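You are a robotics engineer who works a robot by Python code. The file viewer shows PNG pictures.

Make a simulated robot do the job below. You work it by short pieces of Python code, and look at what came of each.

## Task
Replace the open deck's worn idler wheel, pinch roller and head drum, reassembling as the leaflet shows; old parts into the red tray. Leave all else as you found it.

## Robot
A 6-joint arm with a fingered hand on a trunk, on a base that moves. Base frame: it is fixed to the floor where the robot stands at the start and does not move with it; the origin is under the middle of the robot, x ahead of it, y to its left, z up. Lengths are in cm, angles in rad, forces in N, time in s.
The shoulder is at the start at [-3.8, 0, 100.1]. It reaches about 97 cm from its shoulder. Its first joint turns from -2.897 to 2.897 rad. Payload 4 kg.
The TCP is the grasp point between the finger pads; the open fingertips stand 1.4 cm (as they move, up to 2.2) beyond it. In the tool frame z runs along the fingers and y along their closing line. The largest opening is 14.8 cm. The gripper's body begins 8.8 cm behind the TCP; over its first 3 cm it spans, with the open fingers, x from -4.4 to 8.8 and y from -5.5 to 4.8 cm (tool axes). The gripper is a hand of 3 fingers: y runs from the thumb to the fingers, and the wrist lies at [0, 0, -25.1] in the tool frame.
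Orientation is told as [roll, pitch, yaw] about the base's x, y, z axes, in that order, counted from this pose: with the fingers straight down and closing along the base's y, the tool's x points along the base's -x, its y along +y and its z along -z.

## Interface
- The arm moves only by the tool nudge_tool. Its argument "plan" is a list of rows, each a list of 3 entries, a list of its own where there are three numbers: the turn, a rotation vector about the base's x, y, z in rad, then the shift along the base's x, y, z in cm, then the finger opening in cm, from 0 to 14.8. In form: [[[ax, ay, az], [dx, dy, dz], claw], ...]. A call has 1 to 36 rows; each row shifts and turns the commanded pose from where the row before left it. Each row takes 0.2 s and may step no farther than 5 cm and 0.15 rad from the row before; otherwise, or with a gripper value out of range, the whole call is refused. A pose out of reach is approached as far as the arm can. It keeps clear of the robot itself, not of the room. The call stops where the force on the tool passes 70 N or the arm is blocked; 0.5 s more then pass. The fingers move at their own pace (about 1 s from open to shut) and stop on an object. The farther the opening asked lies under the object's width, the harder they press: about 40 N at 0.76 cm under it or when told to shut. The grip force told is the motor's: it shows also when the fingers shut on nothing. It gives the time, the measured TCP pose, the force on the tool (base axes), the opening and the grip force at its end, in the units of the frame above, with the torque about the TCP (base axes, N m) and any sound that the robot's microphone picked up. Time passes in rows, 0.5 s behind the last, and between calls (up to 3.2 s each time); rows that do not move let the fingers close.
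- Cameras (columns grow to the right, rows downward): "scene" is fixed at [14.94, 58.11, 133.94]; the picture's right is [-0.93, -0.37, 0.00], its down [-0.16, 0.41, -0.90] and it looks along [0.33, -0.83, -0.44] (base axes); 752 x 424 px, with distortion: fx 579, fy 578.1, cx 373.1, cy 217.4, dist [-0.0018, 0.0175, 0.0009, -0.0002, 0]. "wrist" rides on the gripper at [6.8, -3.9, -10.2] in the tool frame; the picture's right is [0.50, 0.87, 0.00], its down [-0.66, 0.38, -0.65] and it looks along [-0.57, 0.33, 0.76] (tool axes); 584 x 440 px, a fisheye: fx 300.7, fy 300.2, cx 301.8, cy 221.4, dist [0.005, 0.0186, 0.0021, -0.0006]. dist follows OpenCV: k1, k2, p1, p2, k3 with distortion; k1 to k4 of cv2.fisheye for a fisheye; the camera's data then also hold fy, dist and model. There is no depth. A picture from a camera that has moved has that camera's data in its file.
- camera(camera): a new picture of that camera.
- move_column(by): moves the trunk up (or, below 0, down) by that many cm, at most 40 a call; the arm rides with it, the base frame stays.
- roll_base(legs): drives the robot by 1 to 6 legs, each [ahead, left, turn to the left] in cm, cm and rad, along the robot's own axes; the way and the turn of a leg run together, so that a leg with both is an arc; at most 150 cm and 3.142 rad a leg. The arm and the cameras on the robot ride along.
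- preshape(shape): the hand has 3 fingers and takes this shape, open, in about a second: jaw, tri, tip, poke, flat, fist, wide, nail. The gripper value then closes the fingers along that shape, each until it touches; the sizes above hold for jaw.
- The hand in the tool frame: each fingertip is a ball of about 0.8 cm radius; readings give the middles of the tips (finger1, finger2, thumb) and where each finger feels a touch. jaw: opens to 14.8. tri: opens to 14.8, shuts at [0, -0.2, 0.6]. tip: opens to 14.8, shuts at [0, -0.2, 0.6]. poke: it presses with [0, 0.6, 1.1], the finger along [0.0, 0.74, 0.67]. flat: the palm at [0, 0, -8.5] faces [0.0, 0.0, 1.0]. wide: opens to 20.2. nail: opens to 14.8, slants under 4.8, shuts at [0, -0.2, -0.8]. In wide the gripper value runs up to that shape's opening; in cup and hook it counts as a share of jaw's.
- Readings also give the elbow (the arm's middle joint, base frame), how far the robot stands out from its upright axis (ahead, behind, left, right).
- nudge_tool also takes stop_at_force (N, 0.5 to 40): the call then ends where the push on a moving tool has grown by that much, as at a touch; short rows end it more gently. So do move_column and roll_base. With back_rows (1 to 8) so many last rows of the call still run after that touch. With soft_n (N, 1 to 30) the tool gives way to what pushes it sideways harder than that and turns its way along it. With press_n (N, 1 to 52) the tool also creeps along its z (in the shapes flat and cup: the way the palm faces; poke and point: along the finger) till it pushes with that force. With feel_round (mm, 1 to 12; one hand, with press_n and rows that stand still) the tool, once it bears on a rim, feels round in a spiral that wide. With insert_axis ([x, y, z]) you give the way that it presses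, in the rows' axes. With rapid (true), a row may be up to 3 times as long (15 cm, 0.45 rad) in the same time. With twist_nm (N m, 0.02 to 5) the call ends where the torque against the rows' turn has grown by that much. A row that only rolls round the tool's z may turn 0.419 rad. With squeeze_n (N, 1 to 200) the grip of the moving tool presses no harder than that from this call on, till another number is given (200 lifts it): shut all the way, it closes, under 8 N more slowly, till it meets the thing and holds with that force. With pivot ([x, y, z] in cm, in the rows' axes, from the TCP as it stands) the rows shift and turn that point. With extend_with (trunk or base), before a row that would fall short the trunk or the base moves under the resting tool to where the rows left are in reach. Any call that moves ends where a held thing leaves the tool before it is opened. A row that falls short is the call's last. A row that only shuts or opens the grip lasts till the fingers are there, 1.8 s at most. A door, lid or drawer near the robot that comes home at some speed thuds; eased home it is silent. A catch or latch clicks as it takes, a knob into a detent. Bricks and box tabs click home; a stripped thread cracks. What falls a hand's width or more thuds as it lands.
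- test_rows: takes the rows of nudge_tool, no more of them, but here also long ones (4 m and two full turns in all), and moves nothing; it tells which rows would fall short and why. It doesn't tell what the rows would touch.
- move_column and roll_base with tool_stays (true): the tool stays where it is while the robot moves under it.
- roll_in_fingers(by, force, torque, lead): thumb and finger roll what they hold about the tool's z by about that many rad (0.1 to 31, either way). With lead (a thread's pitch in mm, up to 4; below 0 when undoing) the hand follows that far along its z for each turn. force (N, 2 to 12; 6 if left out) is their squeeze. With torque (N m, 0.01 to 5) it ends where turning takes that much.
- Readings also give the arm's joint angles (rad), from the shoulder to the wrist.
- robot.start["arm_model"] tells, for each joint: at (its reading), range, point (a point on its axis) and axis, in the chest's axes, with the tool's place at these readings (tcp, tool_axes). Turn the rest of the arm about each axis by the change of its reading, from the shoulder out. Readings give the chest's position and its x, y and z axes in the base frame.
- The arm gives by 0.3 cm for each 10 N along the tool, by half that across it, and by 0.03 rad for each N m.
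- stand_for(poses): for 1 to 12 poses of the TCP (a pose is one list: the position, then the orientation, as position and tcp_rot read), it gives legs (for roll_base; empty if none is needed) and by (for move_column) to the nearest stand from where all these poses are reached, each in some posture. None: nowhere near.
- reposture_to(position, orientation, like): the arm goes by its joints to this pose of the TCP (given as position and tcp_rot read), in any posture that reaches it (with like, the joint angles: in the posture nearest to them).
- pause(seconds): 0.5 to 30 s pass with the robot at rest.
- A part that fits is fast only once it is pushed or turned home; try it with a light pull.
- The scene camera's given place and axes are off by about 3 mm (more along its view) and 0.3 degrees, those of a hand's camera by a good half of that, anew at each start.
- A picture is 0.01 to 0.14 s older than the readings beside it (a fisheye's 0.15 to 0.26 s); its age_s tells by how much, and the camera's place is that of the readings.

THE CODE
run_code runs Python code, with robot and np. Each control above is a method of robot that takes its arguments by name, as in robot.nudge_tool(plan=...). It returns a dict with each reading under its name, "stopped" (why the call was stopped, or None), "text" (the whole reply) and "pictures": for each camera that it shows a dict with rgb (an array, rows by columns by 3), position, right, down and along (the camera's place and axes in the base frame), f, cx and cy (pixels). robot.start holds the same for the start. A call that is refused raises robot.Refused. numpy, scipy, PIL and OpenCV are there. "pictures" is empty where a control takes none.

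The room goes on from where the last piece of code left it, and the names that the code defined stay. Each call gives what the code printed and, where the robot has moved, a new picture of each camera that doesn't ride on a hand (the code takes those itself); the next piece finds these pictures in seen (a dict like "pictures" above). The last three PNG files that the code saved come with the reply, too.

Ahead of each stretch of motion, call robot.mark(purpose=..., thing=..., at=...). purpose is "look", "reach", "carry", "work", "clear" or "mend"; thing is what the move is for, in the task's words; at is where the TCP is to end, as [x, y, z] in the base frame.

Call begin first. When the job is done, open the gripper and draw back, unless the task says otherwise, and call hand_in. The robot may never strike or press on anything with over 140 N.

Request:
begin()

```text
The code runs in /workdir/runs/start0.
t: 0.0
position: [34.56, -1.43, 106.17]
tcp_rot: [0.0, 0.001, 0.0]
ft_force: [-0.6, -0.2, 0.0]
ft_torque: [0.04, 0.01, 0.02]
grip_width: 14.79
grasp_force: 0.1
shape: jaw
fingertips: [[7.1, 4.05, 0.57], [-7.12, 4.15, 0.61], [-0.07, -8.13, 0.59]]
joint angles: [0.044, -0.188, 0.0, 1.854, 0.009, 1.279, -1.616]
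elbow: [0.66, 0.03, 137.75]
trunk travel left (down, up): [-15.0, 16.7]
robot x, y, heading: [-0.13, -0.18, -0.004]
stands out: [42.8, 31.6, 35.6, 26.0]
chest position: [-6.7, 0.04, 100.68]
chest axes: [[0.9806, 0.0, -0.196], [0.0, 1.0, 0.0], [0.196, 0.0, 0.9806]]
at 0 s; pictures: scene
```

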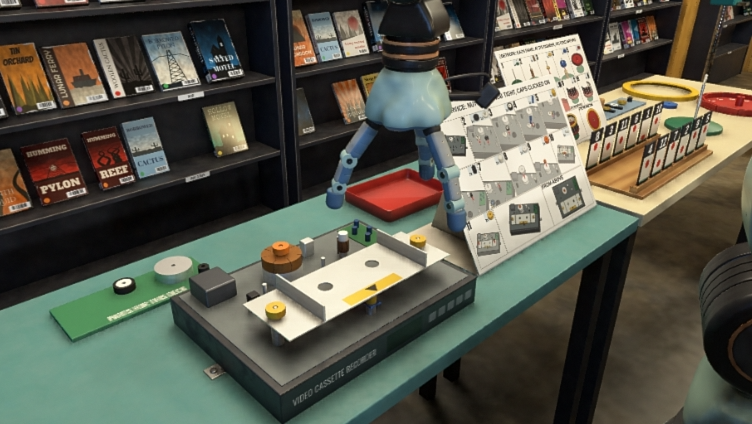

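```python
from PIL import Image
import cv2, json
print(robot.start.keys())
print(robot.start['arm_model'])
s=robot.camera(camera='scene'); w=robot.camera(camera='wrist')
print(w['text'])
S=s['pictures']['scene']; W=w['pictures']['wrist']
print({k:v for k,v in W.items() if k!='rgb'})
print({k:v for k,v in S.items() if k!='rgb'})
def save(img,name,box=None,k=1):
    im=Image.fromarray(img)
    if box: im=im.crop(box)
    im=im.resize((int(im.width*k),int(im.height*k)),Image.LANCZOS)
    im.save(name)
save(S['rgb'],'a.png',(420,20,620,290),5)
save(W['rgb'],'b.png',None,2)
save(S['rgb'],'c.png',(40,200,490,424),3)
```

```text
dict_keys(['stopped', 'text', 't', 'position', 'tcp_rot', 'ft_force', 'ft_torque', 'grip_width', 'grasp_force', 'shape', 'fingertips', 'joint angles', 'elbow', 'trunk travel left (down, up)', 'robot x, y, heading', 'stands out', 'chest position', 'chest axes', 'pictures', 'arm_model'])
{'at': [0.04311, -0.18815, 0.0, 1.85389, 0.00873, 1.27863, -1.61565], 'range': [[-2.86234, 2.86234], [-1.46608, 2.05949], [0.0, 0.0], [0.03491, 2.56563], [-2.86234, 2.86234], [-2.00713, 2.00713], [-3.00197, 3.00197]], 'point': [[3.0, 0.0, -16.75], [3.0, 0.0, 0.0], [0.9, 0.09, 11.03], [-0.26, 0.14, 37.49], [11.09, -0.35, 40.23], [34.47, -1.36, 38.0], [35.84, -1.36, 31.13]], 'axis': [[0.0, 0.0, -1.0], [0.0431, 0.9991, 0.0], [0.0, 0.0, 0.0], [0.0431, 0.9991, 0.0], [0.9946, -0.0429, -0.0949], [0.044, 0.999, 0.0088], [0.1961, 0.0, -0.9806]], 'slides': [False, False, False, False, False, False, False], 'tcp': [39.38, -1.36, 13.42], 'tool_axes': [[-0.9806, 0.0, -0.1961], [0.0, 1.0, 0.0], [0.1961, 0.0, -0.9806]]}
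taken
{'position': array([ 27.89,  -5.2 , 116.39]), 'right': array([-5.009e-01,  8.655e-01,  1.000e-04]), 'down': array([0.6545, 0.3787, 0.6544]), 'along': array([ 0.5663,  0.3279, -0.7562]), 'f': 300.7, 'cx': 301.8, 'cy': 221.4, 'fy': 300.2, 'dist': array([ 0.005 ,  0.0186,  0.0021, -0.0006]), 'model': 'fisheye', 'age_s': 0.212}
{'position': array([ 14.94,  58.11, 133.94]), 'right': array([-0.9303, -0.3669,  0.    ]), 'down': array([-0.163 ,  0.4132, -0.8959]), 'along': array([ 0.3287, -0.8334, -0.4442]), 'f': 579.0, 'cx': 373.1, 'cy': 217.4, 'fy': 578.1, 'dist': array([-0.0018,  0.0175,  0.0009, -0.0002,  0.    ]), 'model': 'radial', 'age_s': 0.06}
at 0 s; pictures: a.png, b.png, c.png
```

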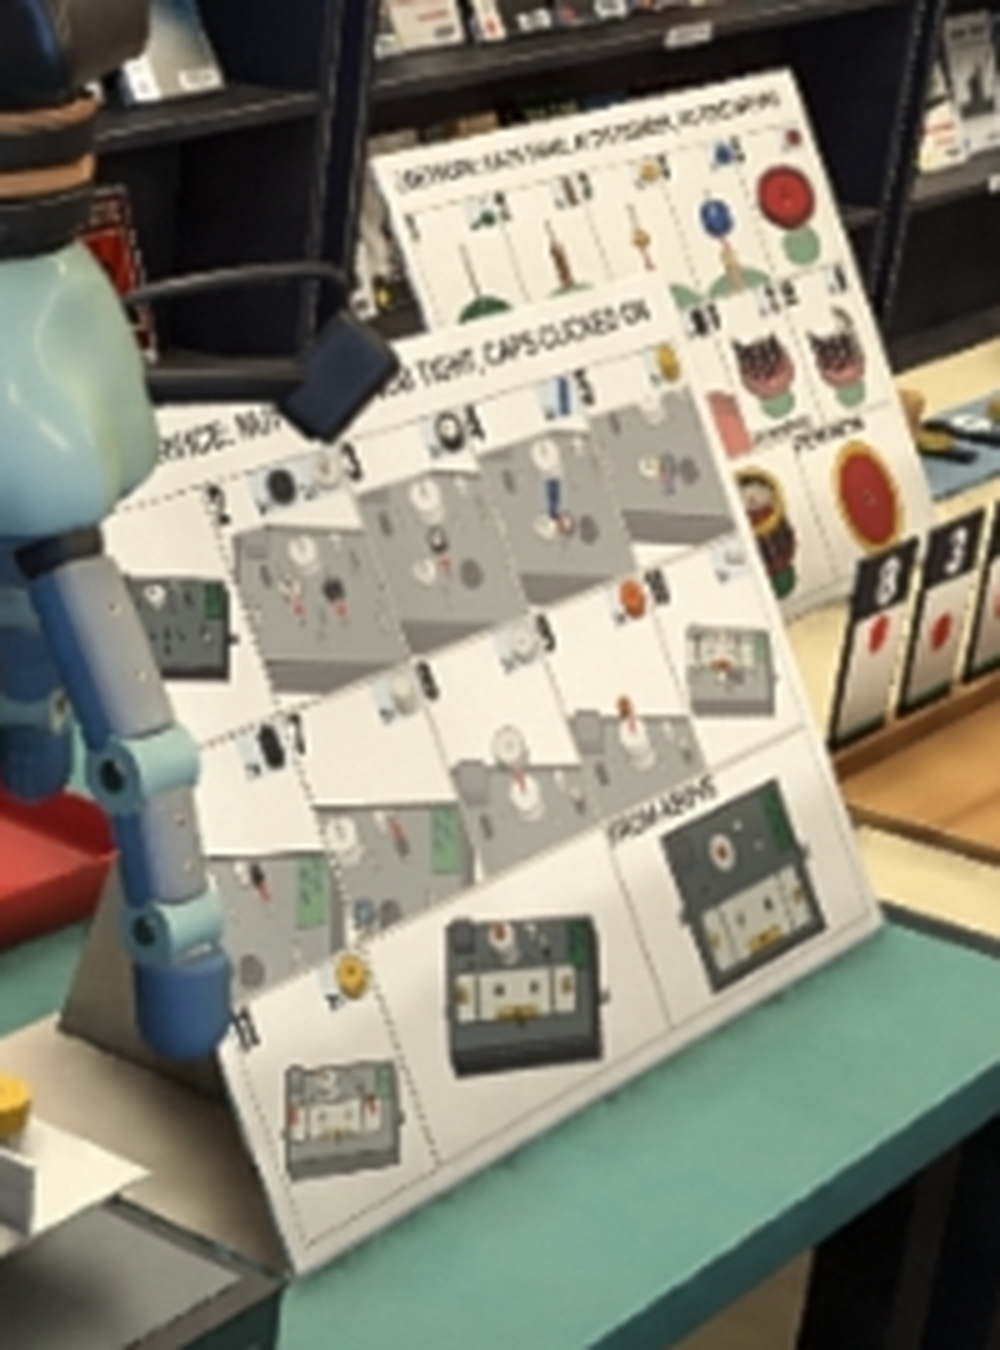

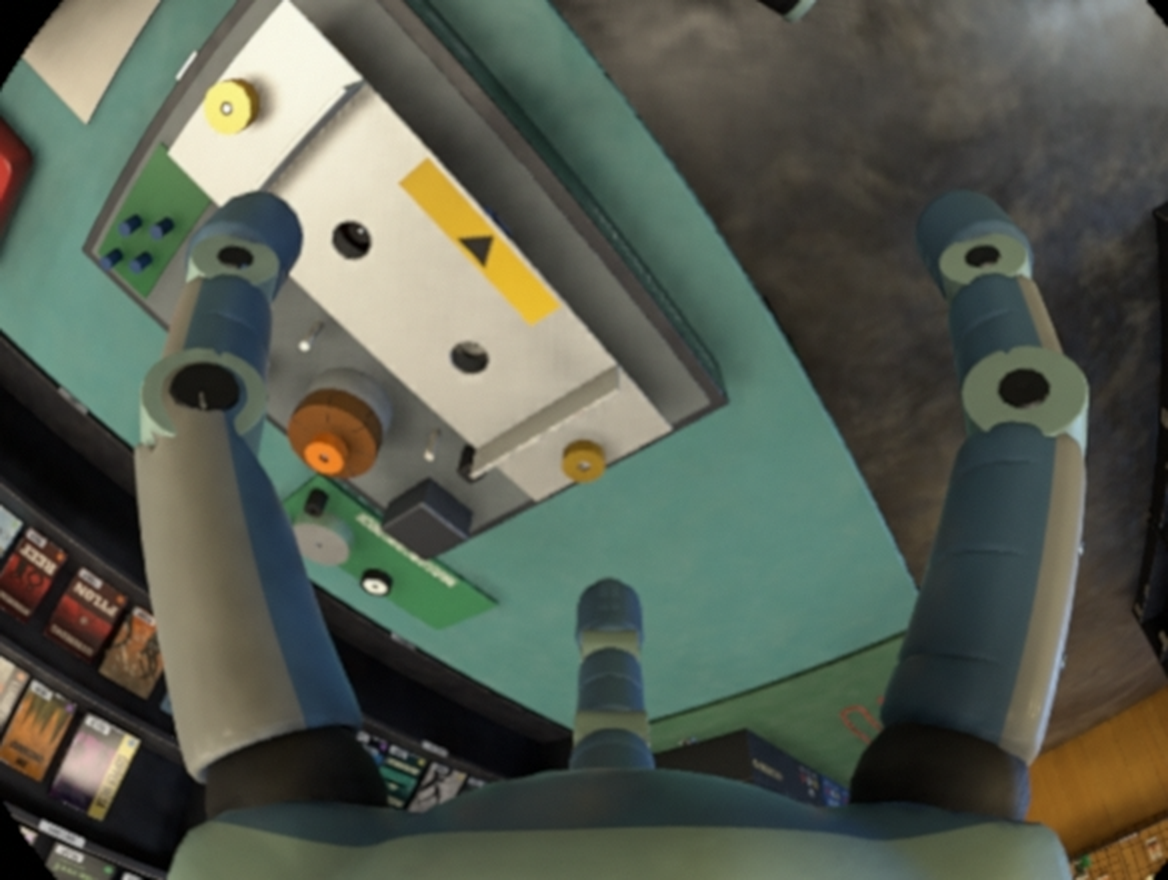

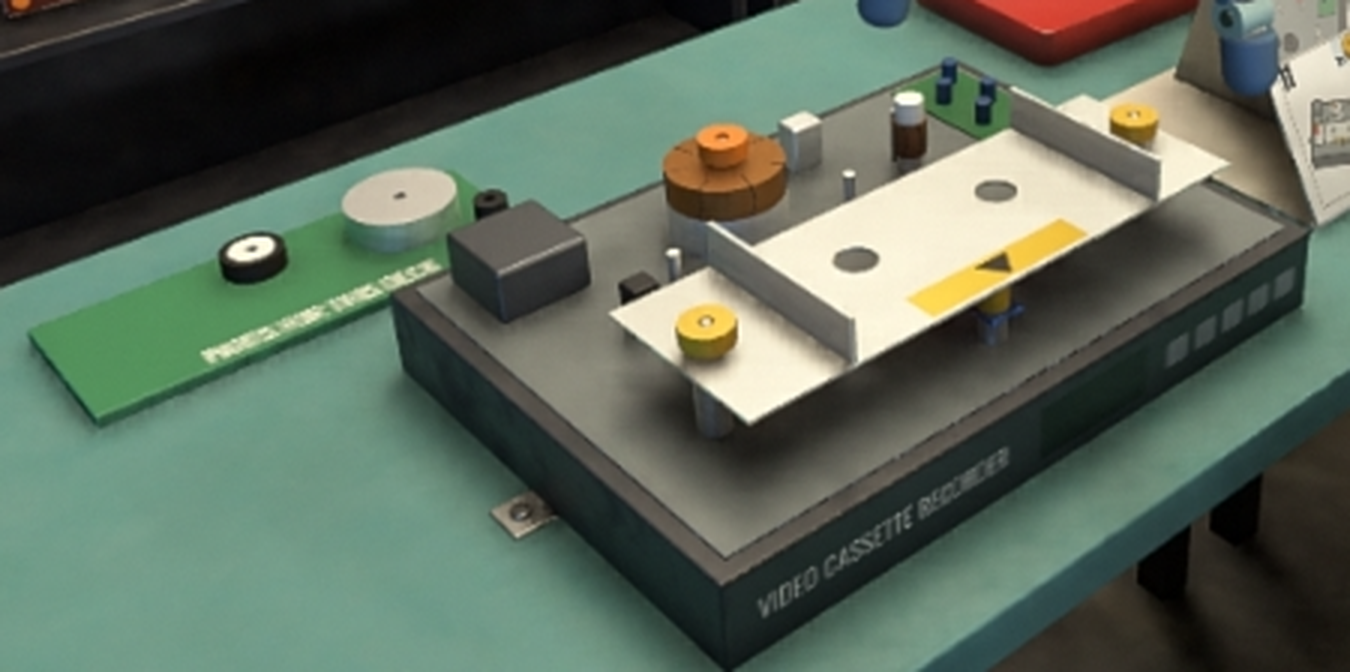

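```python
from scipy.spatial.transform import Rotation as Rot
np.set_printoptions(precision=3,suppress=True,linewidth=160)
def Kof(C): return np.array([[C['f'],0,C['cx']],[0,C.get('fy',C['f']),C['cy']],[0,0,1.]])
def Rof(C):
    M=np.array([C['right'],C['down'],C['along']],float)
    u,_,vt=np.linalg.svd(M); return u@vt
def ray(C,uv):
    p=np.array([[uv]],float)
    if C['model']=='fisheye':
        x=(uv[0]-C['cx'])/C['f']; y=(uv[1]-C['cy'])/C['fy']; td=np.hypot(x,y); k=C['dist']; t=td
        for _ in range(20):
            t=td/(1+k[0]*t**2+k[1]*t**4+k[2]*t**6+k[3]*t**8)
        d=np.array([np.sin(t)*x/max(td,1e-9),np.sin(t)*y/max(td,1e-9),np.cos(t)])
    else:
        q=cv2.undistortPoints(p,Kof(C),np.array(C['dist'],float))[0,0]; d=np.array([q[0],q[1],1.])
    d=Rof(C).T@d; return d/np.linalg.norm(d)
def proj(C,P):
    P=np.atleast_2d(np.array(P,float)); q=(P-C['position'])@Rof(C).T
    if C['model']=='fisheye':
        r=np.hypot(q[:,0],q[:,1]); t=np.arctan2(r,q[:,2]); k=C['dist']
        td=t*(1+k[0]*t**2+k[1]*t**4+k[2]*t**6+k[3]*t**8); r=np.maximum(r,1e-9)
        return np.c_[C['cx']+C['f']*td*q[:,0]/r, C['cy']+C['fy']*td*q[:,1]/r]
    return cv2.projectPoints(q,np.zeros(3),np.zeros(3),Kof(C),np.array(C['dist'],float))[0][:,0]
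def onz(C,uv,z):
    d=ray(C,uv); return C['position']+d*(z-C['position'][2])/d[2]
def tri(*obs):
    A=np.zeros((3,3));b=np.zeros(3)
    for C,uv in obs:
        d=ray(C,uv);M=np.eye(3)-np.outer(d,d);A+=M;b+=M@C['position']
    P=np.linalg.solve(A,b)
    return P,[np.round(proj(C,P)[0]-uv,1) for C,uv in obs]
def avgcam(name,n=6):
    ps=[robot.camera(camera=name)['pictures'][name] for _ in range(n)]
    C=dict(ps[-1]); C['rgb']=np.mean([p['rgb'].astype(float) for p in ps],0).round().astype(np.uint8); return C
S0=avgcam('scene',10); W0=avgcam('wrist',10)
c=lambda x,y:(40+x/3-0.33,200+y/3-0.33)
b=lambda x,y:(x/2-.25,y/2-.25)
for n,a1,a2 in [('nutL',c(706,321),b(584,464)),('nutR',c(1135,115),b(226,108)),('knob',c(722,136),b(323,458)),('newdrum',c(400,195),b(319,545)),('newidler',c(253,248),b(375,583)),('holeL',c(856,259),b(469,356)),('holeR',c(996,190),b(351,239)),('plateFL',c(750,421),b(671,430)),('plateBL',c(610,315),b(537,501)),('deckFL',c(724,586),b(728,402)),('matc',c(98,421),b(497,602)),('matc2',c(29,331),b(440,628))]:
    print(n,*tri((S0,a1),(W0,a2)))
save(S0['rgb'],'a.png',(430,80,610,285),6)
```

```text
nutL [49.074  5.701 90.776] [array([0.2, 0.2]), array([-0.1,  0.2])]
nutR [ 37.978 -18.785  90.804] [array([-1.7, -0.8]), array([ 1., -3.])]
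knob [56.486 -8.554 91.003] [array([-0.3, -0.4]), array([ 0.3, -0.6])]
newdrum [77.291 -7.797 83.251] [array([0.1, 0.1]), array([-0.1,  0.1])]
newidler [81.815 -1.228 82.383] [array([0.7, 1.2]), array([-0.5,  1. ])]
holeL [46.281 -2.916 89.414] [array([-0.3, -0.3]), array([ 0.2, -0.5])]
holeR [ 42.564 -11.031  89.502] [array([-0.8, -0.5]), array([ 0.5, -1.3])]
plateFL [45.146  9.352 89.381] [array([-0.6, -0.5]), array([ 0.3, -0.8])]
plateBL [54.435  5.169 89.464] [array([-0.4, -0.5]), array([ 0.3, -0.6])]
deckFL [44.178 13.782 84.801] [array([-0.6, -0.4]), array([ 0.3, -0.6])]
matc [79.823 11.617 80.792] [array([0.6, 0.9]), array([-0.3,  0.7])]
matc2 [88.218  7.868 81.254] [array([0.9, 1.5]), array([-0.5,  1.1])]
at 0 s; pictures: a.png
```

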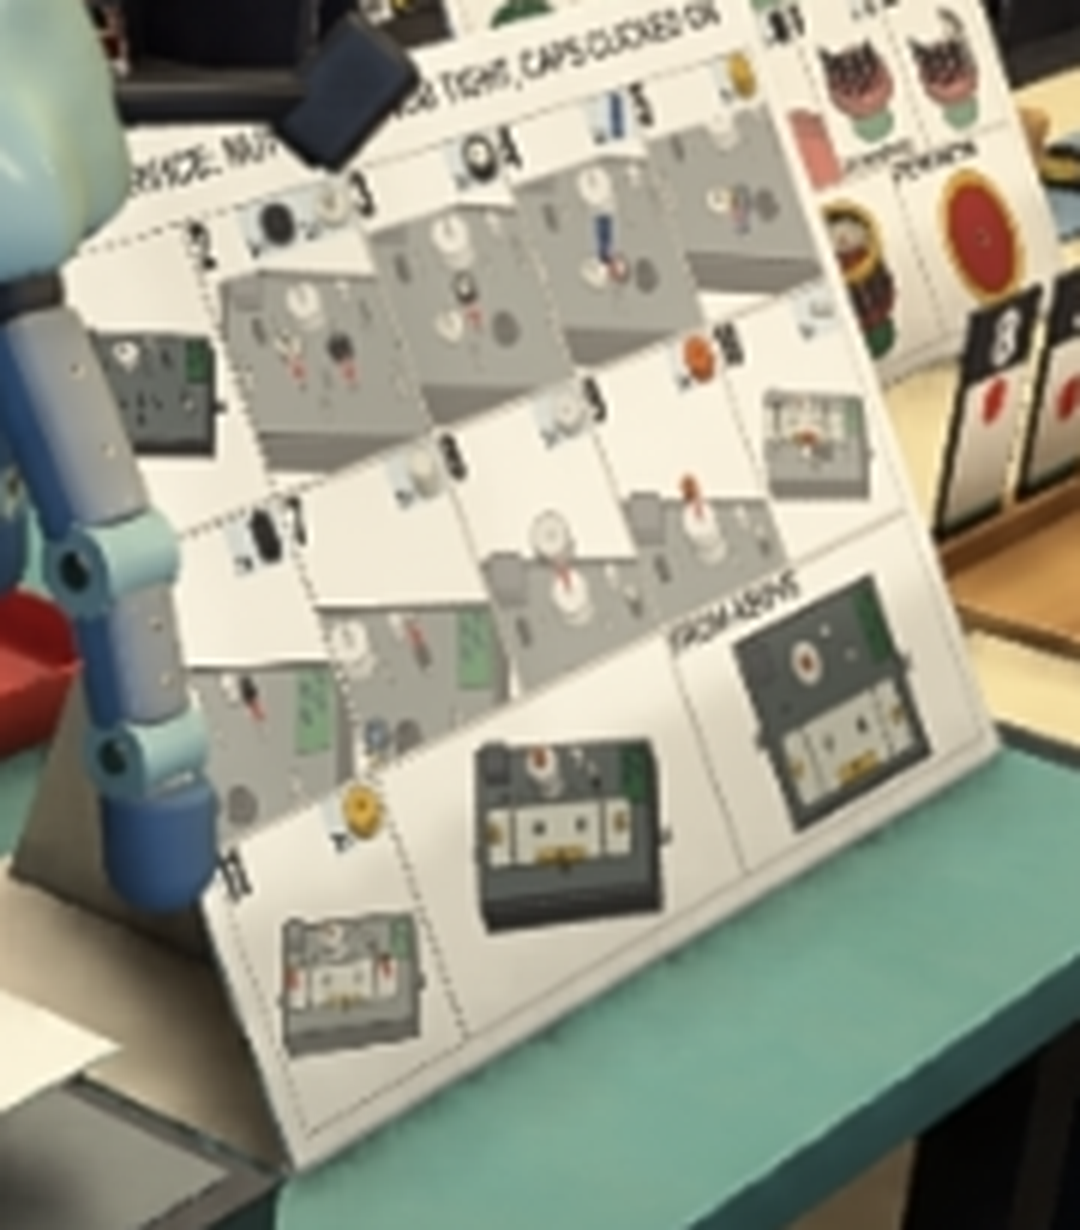

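```python
for z in (80,80.5):
  print(z)
  for n,uv in [('leafBL',(479,275)),('leafBR',(597,204)),('tray1',(389,220)),('tray2',(345,197)),('tray3',(407,174)),('deckbotFL',(283,423)),('deckbotFR',(474,302)),('deckbotBL',(176,324)),('leafback',(432,226)),('mat',(98/3+40,421/3+200)),('tabcorner',(638,217))]:
    print(n,onz(S0,uv,z))
print(onz(W0,b(88,122),80.2), proj(S0,onz(W0,b(88,122),80.2)))
def topview(C,z,xr,yr,res=0.1):
    xs=np.arange(xr[1],xr[0],-res); ys=np.arange(yr[1],yr[0],-res)
    X,Y=np.meshgrid(xs,ys,indexing='ij'); P=np.c_[X.ravel(),Y.ravel(),np.full(X.size,z)]
    uv=proj(C,P).reshape(len(xs),len(ys),2).astype(np.float32)
    im=cv2.remap(C['rgb'],uv[...,0],uv[...,1],cv2.INTER_CUBIC)
    return im
def grid(im,xr,yr,res,step):
    im=np.ascontiguousarray(im.copy())
    for x in np.arange(np.ceil(xr[0]/step)*step,xr[1],step):
        r=int(round((xr[1]-x)/res)); cv2.line(im,(0,r),(12,r),(255,0,255),1); cv2.putText(im,'%g'%x,(14,r+4),0,0.4,(255,0,255))
        for y in np.arange(np.ceil(yr[0]/step)*step,yr[1],step):
            cc=int(round((yr[1]-y)/res)); cv2.circle(im,(cc,r),1,(255,0,255),-1)
    for y in np.arange(np.ceil(yr[0]/step)*step,yr[1],step):
        cc=int(round((yr[1]-y)/res)); cv2.line(im,(cc,0),(cc,12),(255,0,255),1); cv2.putText(im,'%g'%y,(cc-10,24),0,0.4,(255,0,255))
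    return im
xr=(0,100);yr=(-80,40)
save(grid(topview(S0,80.2,xr,yr),xr,yr,.1,10),'a.png')
save(grid(topview(W0,80.2,xr,yr),xr,yr,.1,10),'b.png')
save(S0['rgb'],'c.png',(230,160,490,360),5)
```

```text
80
leafBL [ 29.332 -28.791  80.   ]
leafBR [ 11.464 -67.399  80.   ]
tray1 [ 51.334 -43.173  80.   ]
tray2 [ 64.568 -50.429  80.   ]
tray3 [ 55.935 -68.674  80.   ]
deckbotFL [44.329 13.568 80.   ]
deckbotFR [ 28.327 -20.366  80.   ]
deckbotBL [69.407  2.104 80.   ]
leafback [ 42.25  -43.824  80.   ]
mat [80.941 10.833 80.   ]
tabcorner [  3.176 -63.737  80.   ]
80.5
leafBL [ 29.199 -27.985  80.5  ]
leafBR [ 11.496 -66.235  80.5  ]
tray1 [ 50.996 -42.235  80.5  ]
tray2 [ 64.108 -49.422  80.5  ]
tray3 [ 55.555 -67.499  80.5  ]
deckbotFL [44.057 13.981 80.5  ]
deckbotFR [ 28.203 -19.639  80.5  ]
deckbotBL [68.902  2.623 80.5  ]
leafback [ 41.997 -42.879  80.5  ]
mat [80.33  11.271 80.5  ]
tabcorner [  3.285 -62.608  80.5  ]
[ 47.257 -35.966  80.2  ] [[395.935 237.908]]
at 0 s; pictures: a.png, b.png, c.png
```

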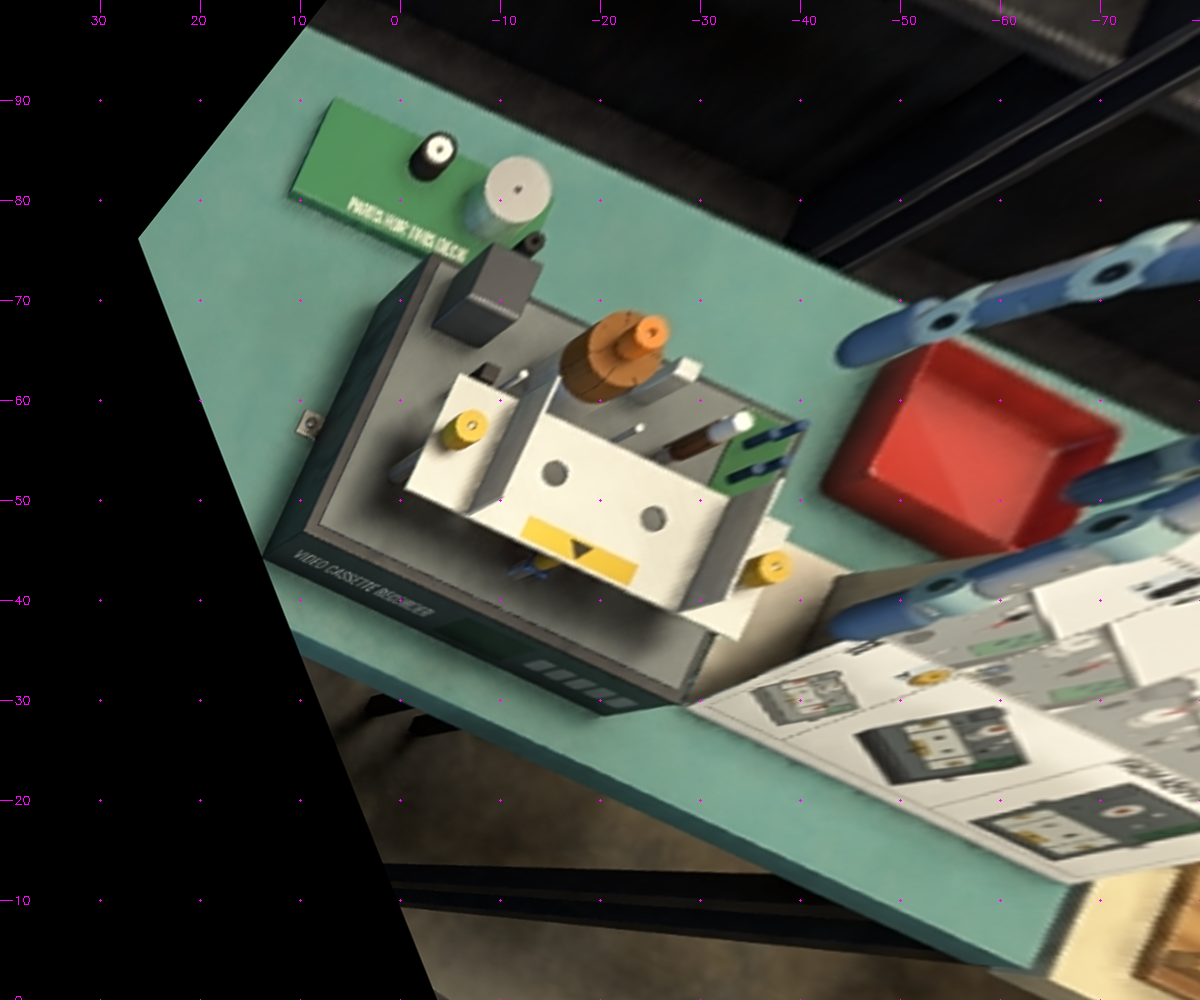

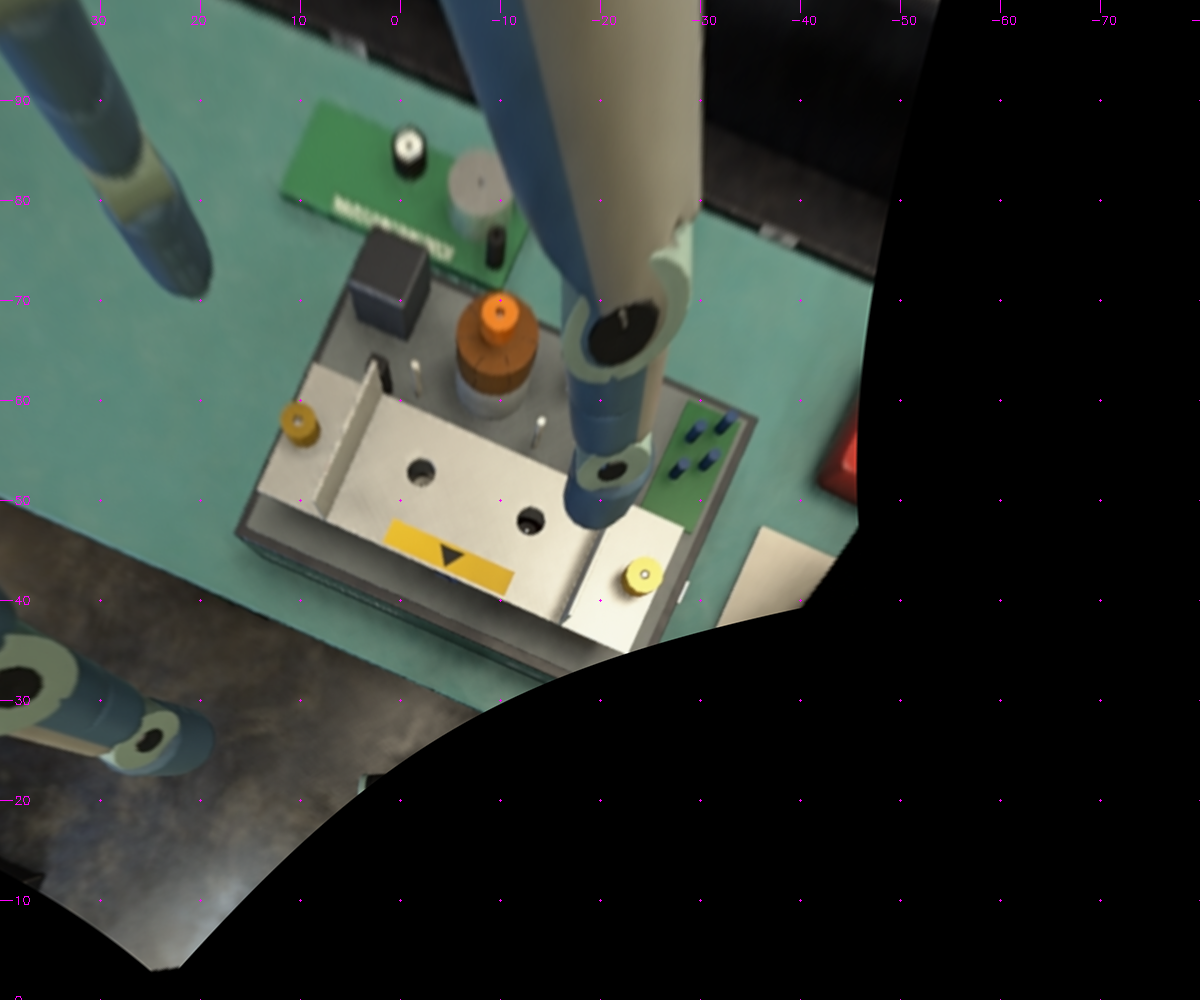

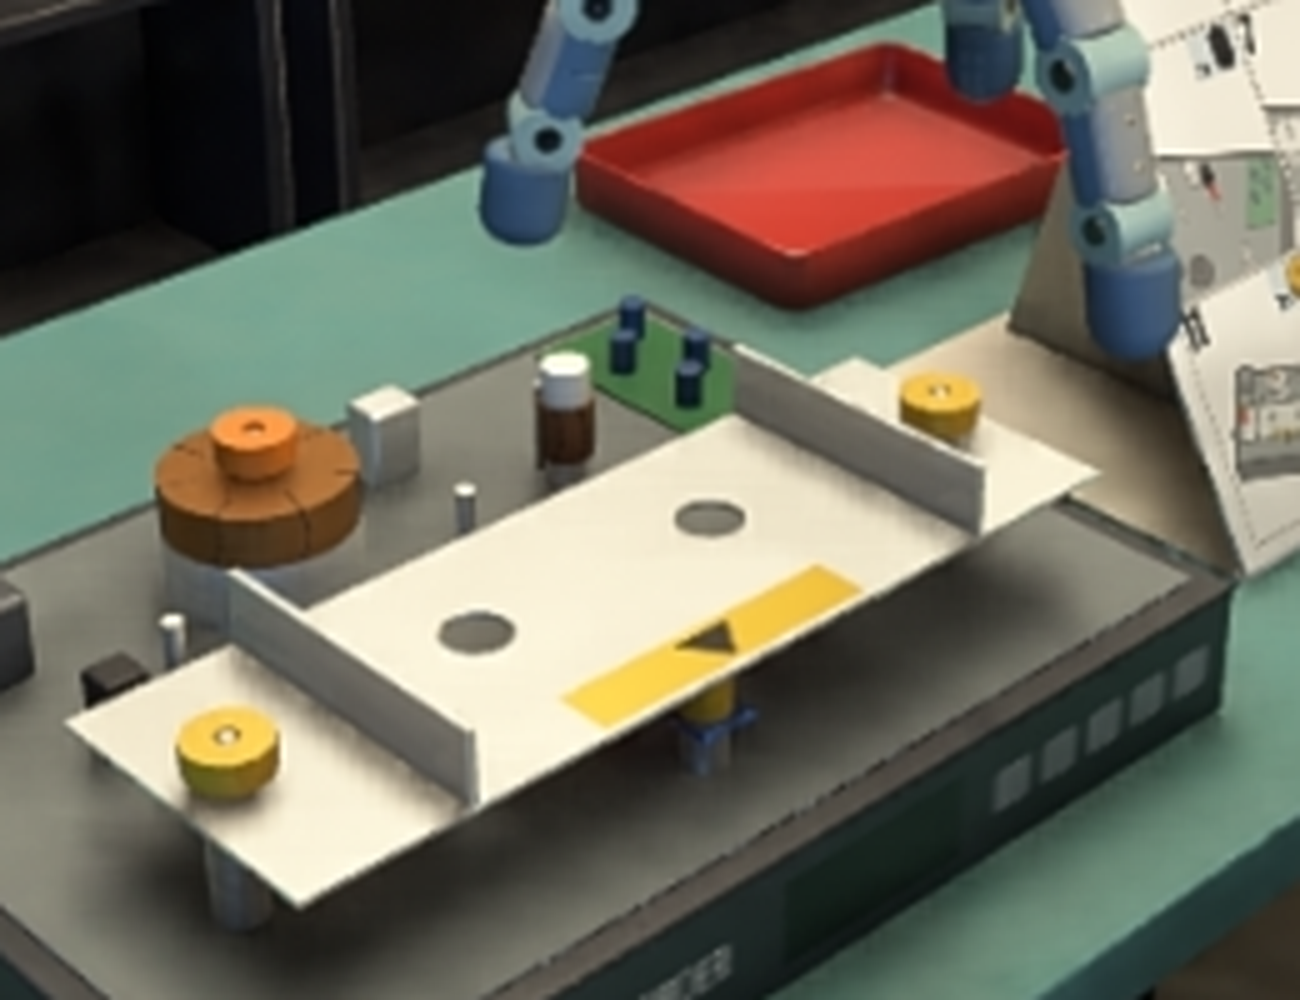

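```python
P={'nutL':[49,5.7,90.8],'nutR':[38,-18.8,90.8],'knob':[56.5,-8.5,91],'idlerN':[81.8,-1.2,82],'idlerNup':[81.8,-1.2,95],'drumN':[77.3,-7.8,82.5],'tray':[56,-50,85],'park':[60,25,82],'cap':[41,-5,87]}
for k,p in P.items():
    r=robot.stand_for(poses=[p+[0,0,0]]); print(k,r['text'])
r=robot.stand_for(poses=[p+[0,0,0] for p in P.values()]); print(r)
p0=np.array(robot.start['position'])
for k,p in P.items():
    r=robot.test_rows(plan=[[[0,0,0],list(np.array(p)-p0),4]]); print(k,r['text'])
```

```text
nutL legs: []
by: 0.0
nutR legs: []
by: 0.0
knob legs: [[7.5, 0.0, 0.0]]
by: 0.0
idlerN legs: [[30.0, 0.0, 0.0]]
by: -10.0
idlerNup legs: [[37.5, 0.0, 0.0]]
by: -10.0
drumN legs: [[22.5, -7.5, 0.0]]
by: 0.0
tray legs: [[15.0, -15.0, 0.0]]
by: 0.0
park legs: [[15.0, 0.0, 0.0]]
by: 0.0
cap legs: []
by: 0.0
{'stopped': None, 'text': 'legs: [[30.0, -22.5, 0.0]]\nby: -10.0', 'legs': [[30.0, -22.5, 0.0]], 'by': -10.0, 'pictures': {}}
nutL every row is in reach
fingertips at the last pose, as now bent (base frame): [[41.9, 9.9, 90.1], [56.1, 9.9, 90.1], [49.0, -2.4, 90.1]]
nutR every row is in reach
fingertips at the last pose, as now bent (base frame): [[30.9, -14.6, 90.1], [45.1, -14.6, 90.1], [38.0, -26.9, 90.1]]
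knob every row is in reach
fingertips at the last pose, as now bent (base frame): [[49.4, -4.3, 90.3], [63.6, -4.3, 90.3], [56.5, -16.6, 90.3]]
idlerN would fall short: row 1 (row 1: the arm is stretched; short by 16.4 cm and 0.0 rad; no clear posture reaches the last pose from here; it does with the base 20.0 cm ahead and 0.0 to the left; with extend_with the robot looks for a place from which the rows are in reach)
fingertips at the last pose, as now bent (base frame): [[74.7, 3.0, 81.3], [88.9, 3.0, 81.3], [81.8, -9.3, 81.3]]
idlerNup would fall short: row 1 (row 1: the arm is stretched; short by 17.6 cm and 0.0 rad; no clear posture reaches the last pose from here; it does with the base 20.0 cm ahead and 0.0 to the left and the trunk moved by 15.0; with extend_with the robot looks for a place from which the rows are in reach)
fingertips at the last pose, as now bent (base frame): [[74.7, 3.0, 94.3], [88.9, 3.0, 94.3], [81.8, -9.3, 94.3]]
drumN would fall short: row 1 (row 1: the arm is stretched; short by 11.6 cm and 0.0 rad; no clear posture reaches the last pose from here; it does with the base 20.0 cm ahead and 0.0 to the left; with extend_with the robot looks for a place from which the rows are in reach)
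fingertips at the last pose, as now bent (base frame): [[70.2, -3.6, 81.8], [84.4, -3.6, 81.8], [77.3, -15.9, 81.8]]
tray would fall short: row 1 (row 1: the arm is stretched; short by 7.9 cm and 0.0 rad; no clear posture reaches the last pose from here; it does with the base 7.1 cm ahead and -7.1 to the left and the trunk moved by 15.0; it does with the tool turned by [-0.367, -0.367, 0.0] rad about the base axes; with extend_with the robot looks for a place from which the rows are in reach)
fingertips at the last pose, as now bent (base frame): [[48.9, -45.8, 84.3], [63.1, -45.8, 84.3], [56.0, -58.1, 84.3]]
park every row is in reach
fingertips at the last pose, as now bent (base frame): [[52.9, 29.2, 81.3], [67.1, 29.2, 81.3], [60.0, 16.9, 81.3]]
cap every row is in reach
fingertips at the last pose, as now bent (base frame): [[33.9, -0.8, 86.3], [48.1, -0.8, 86.3], [41.0, -13.1, 86.3]]
at 0 s; pictures: scene
```

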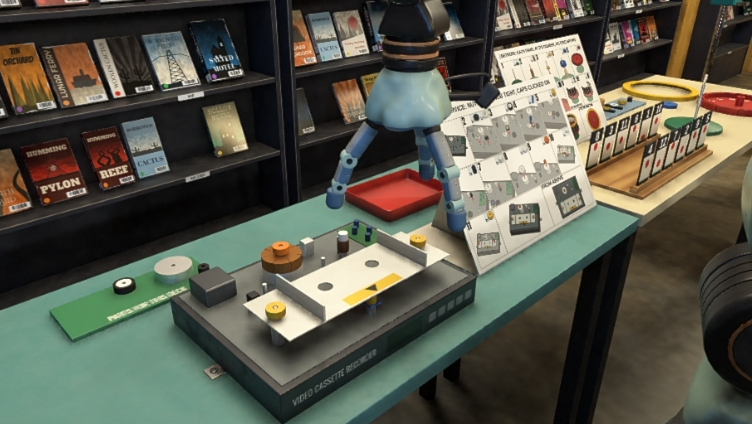

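```python
save(S0['rgb'],'a.png',(552,200,752,424),5)
im=np.clip((S0['rgb']/255.)**0.5*255,0,255).astype(np.uint8)
save(im,'b.png',(352,200,752,424),3)
im=np.clip((W0['rgb']/255.)**0.6*255,0,255).astype(np.uint8)
save(im,'c.png',(250,0,584,250),4)
def ony(C,uv,y):
    d=ray(C,uv); return C['position']+d*(y-C['position'][1])/d[1]
for uv in [(684,422),(695,395),(718,372),(703,340),(703,280),(730,245)]:
    print(uv,ony(S0,uv,0),ray(S0,uv))
for z in (0,10,20,30): print(onz(W0,(397,8),z))
for uv in [(440,390),(455,378),(583,423),(612,245)]:
    print(uv,onz(S0,uv,0),onz(S0,uv,77))
print(proj(S0,[[-3.8,0,100.1],[-7,0,83.7],[0,0,80],[5,0,80],[10,0,80],[10,0,60],[30,0,20],[30,-25,20]]))
```

```text
(684, 422) [ 0.02   0.    83.988] [-0.191 -0.744 -0.64 ]
(695, 395) [-0.199  0.    88.085] [-0.2   -0.769 -0.607]
(718, 372) [-1.57   0.    91.791] [-0.224 -0.789 -0.572]
(703, 340) [ 0.646  0.    95.381] [-0.201 -0.816 -0.542]
(703, 280) [  2.227   0.    102.44 ] [-0.189 -0.863 -0.468]
(730, 245) [  0.882   0.    106.743] [-0.214 -0.885 -0.414]
[ 9.434 23.877  0.   ]
[11.02  21.379 10.   ]
[12.606 18.881 20.   ]
[14.191 16.382 30.   ]
(440, 390) [ 47.439 -83.56    0.   ] [28.756 -2.116 77.   ]
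(455, 378) [ 44.305 -90.849   0.   ] [27.424 -5.215 77.   ]
(583, 423) [  3.336 -85.91    0.   ] [10.007 -3.115 77.   ]
(612, 245) [  -2.355 -207.429    0.   ] [  7.588 -54.775  77.   ]
[[765.884 312.385]
 [755.324 442.482]
 [676.121 447.452]
 [629.572 434.867]
 [585.356 422.975]
 [561.978 530.865]
 [413.95  640.239]
 [449.655 520.441]]
at 0 s; pictures: a.png, b.png, c.png
```

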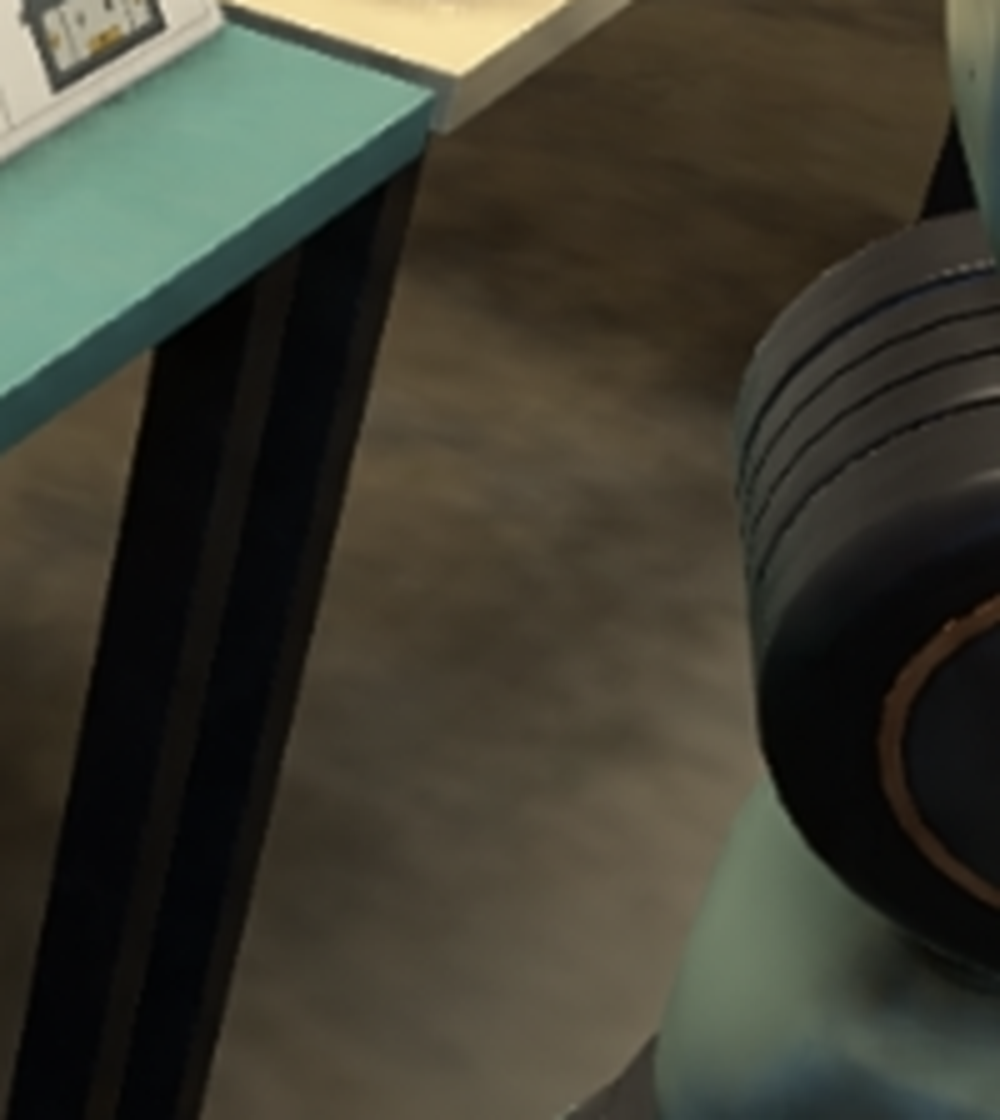

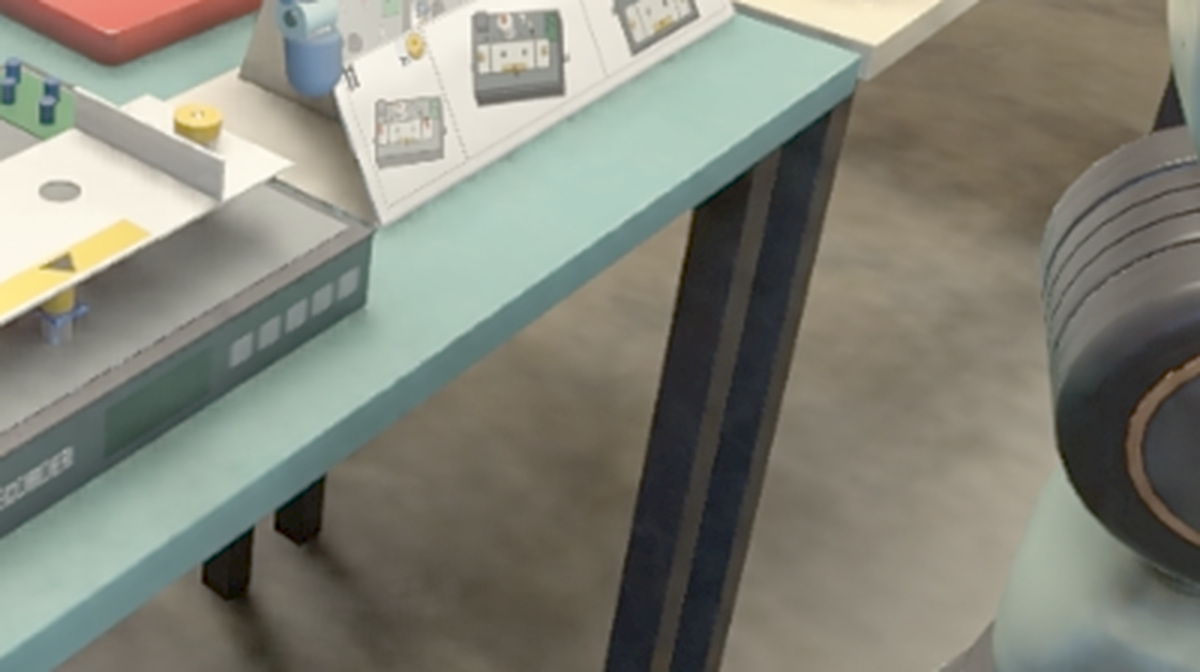

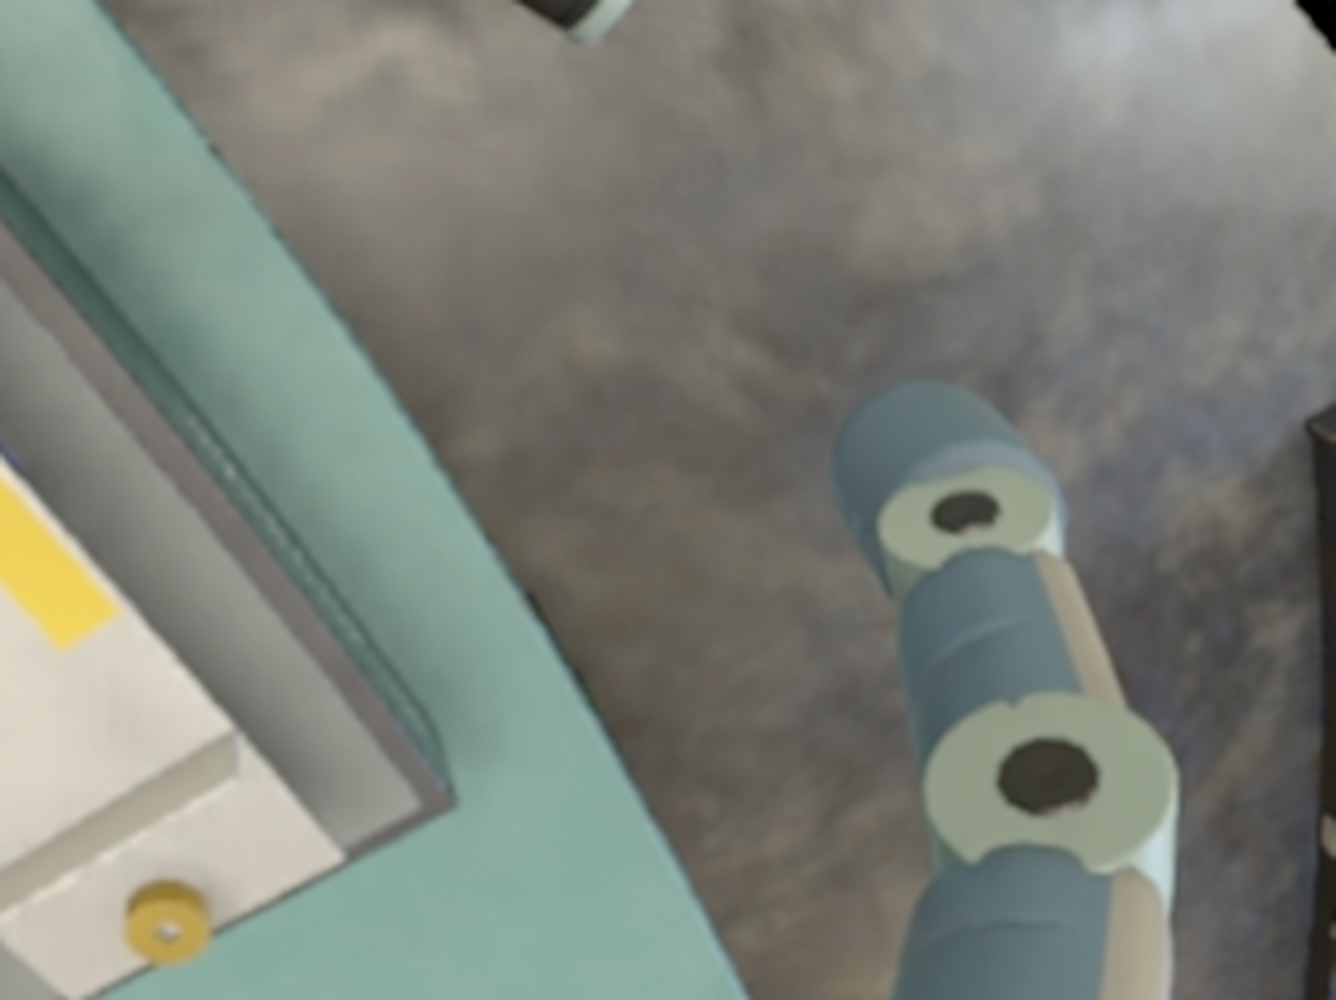

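```python
TH=-0.425
V=np.array([np.cos(TH),np.sin(TH),0]);U=np.array([-np.sin(TH),np.cos(TH),0]);Z=np.array([0,0,1.])
def D(v,u,z): return v*V+u*U+z*Z
def toD(p): p=np.array(p); return np.array([p@V,p@U,p[2]])
BL=onz(S0,(479,275),80.2);BR=onz(S0,(597,204),80.2)
print(toD(BL),toD(BR))
d=ray(S0,(553,77)); t=(BR@U-S0['position']@U)/(d@U); TR=S0['position']+t*d; print(TR,toD(TR))
up=TR-BR; H=np.linalg.norm(up); print(H,np.degrees(np.arctan2(up@V,up[2])))
LEAF=(BL,BR,up)
def planeview(C,o,a,b_,na,nb):
    s_,t_=np.meshgrid(np.linspace(0,1,na),np.linspace(0,1,nb))
    P=o+s_.reshape(-1,1)*a+t_.reshape(-1,1)*b_
    uv=proj(C,P).reshape(nb,na,2).astype(np.float32)
    return cv2.remap(C['rgb'],uv[...,0],uv[...,1],cv2.INTER_LANCZOS4)
save(planeview(S0,BL+up,BR-BL,-up,1400,int(1400*H/42.5)),'a.png')
```

```text
[ 38.412 -13.863  80.2  ] [ 38.054 -56.247  80.2  ]
[ 24.84  -72.981 105.619] [ 52.722 -56.247 105.619]
29.347454820735685 29.987176628957712
at 0 s; pictures: a.png
```

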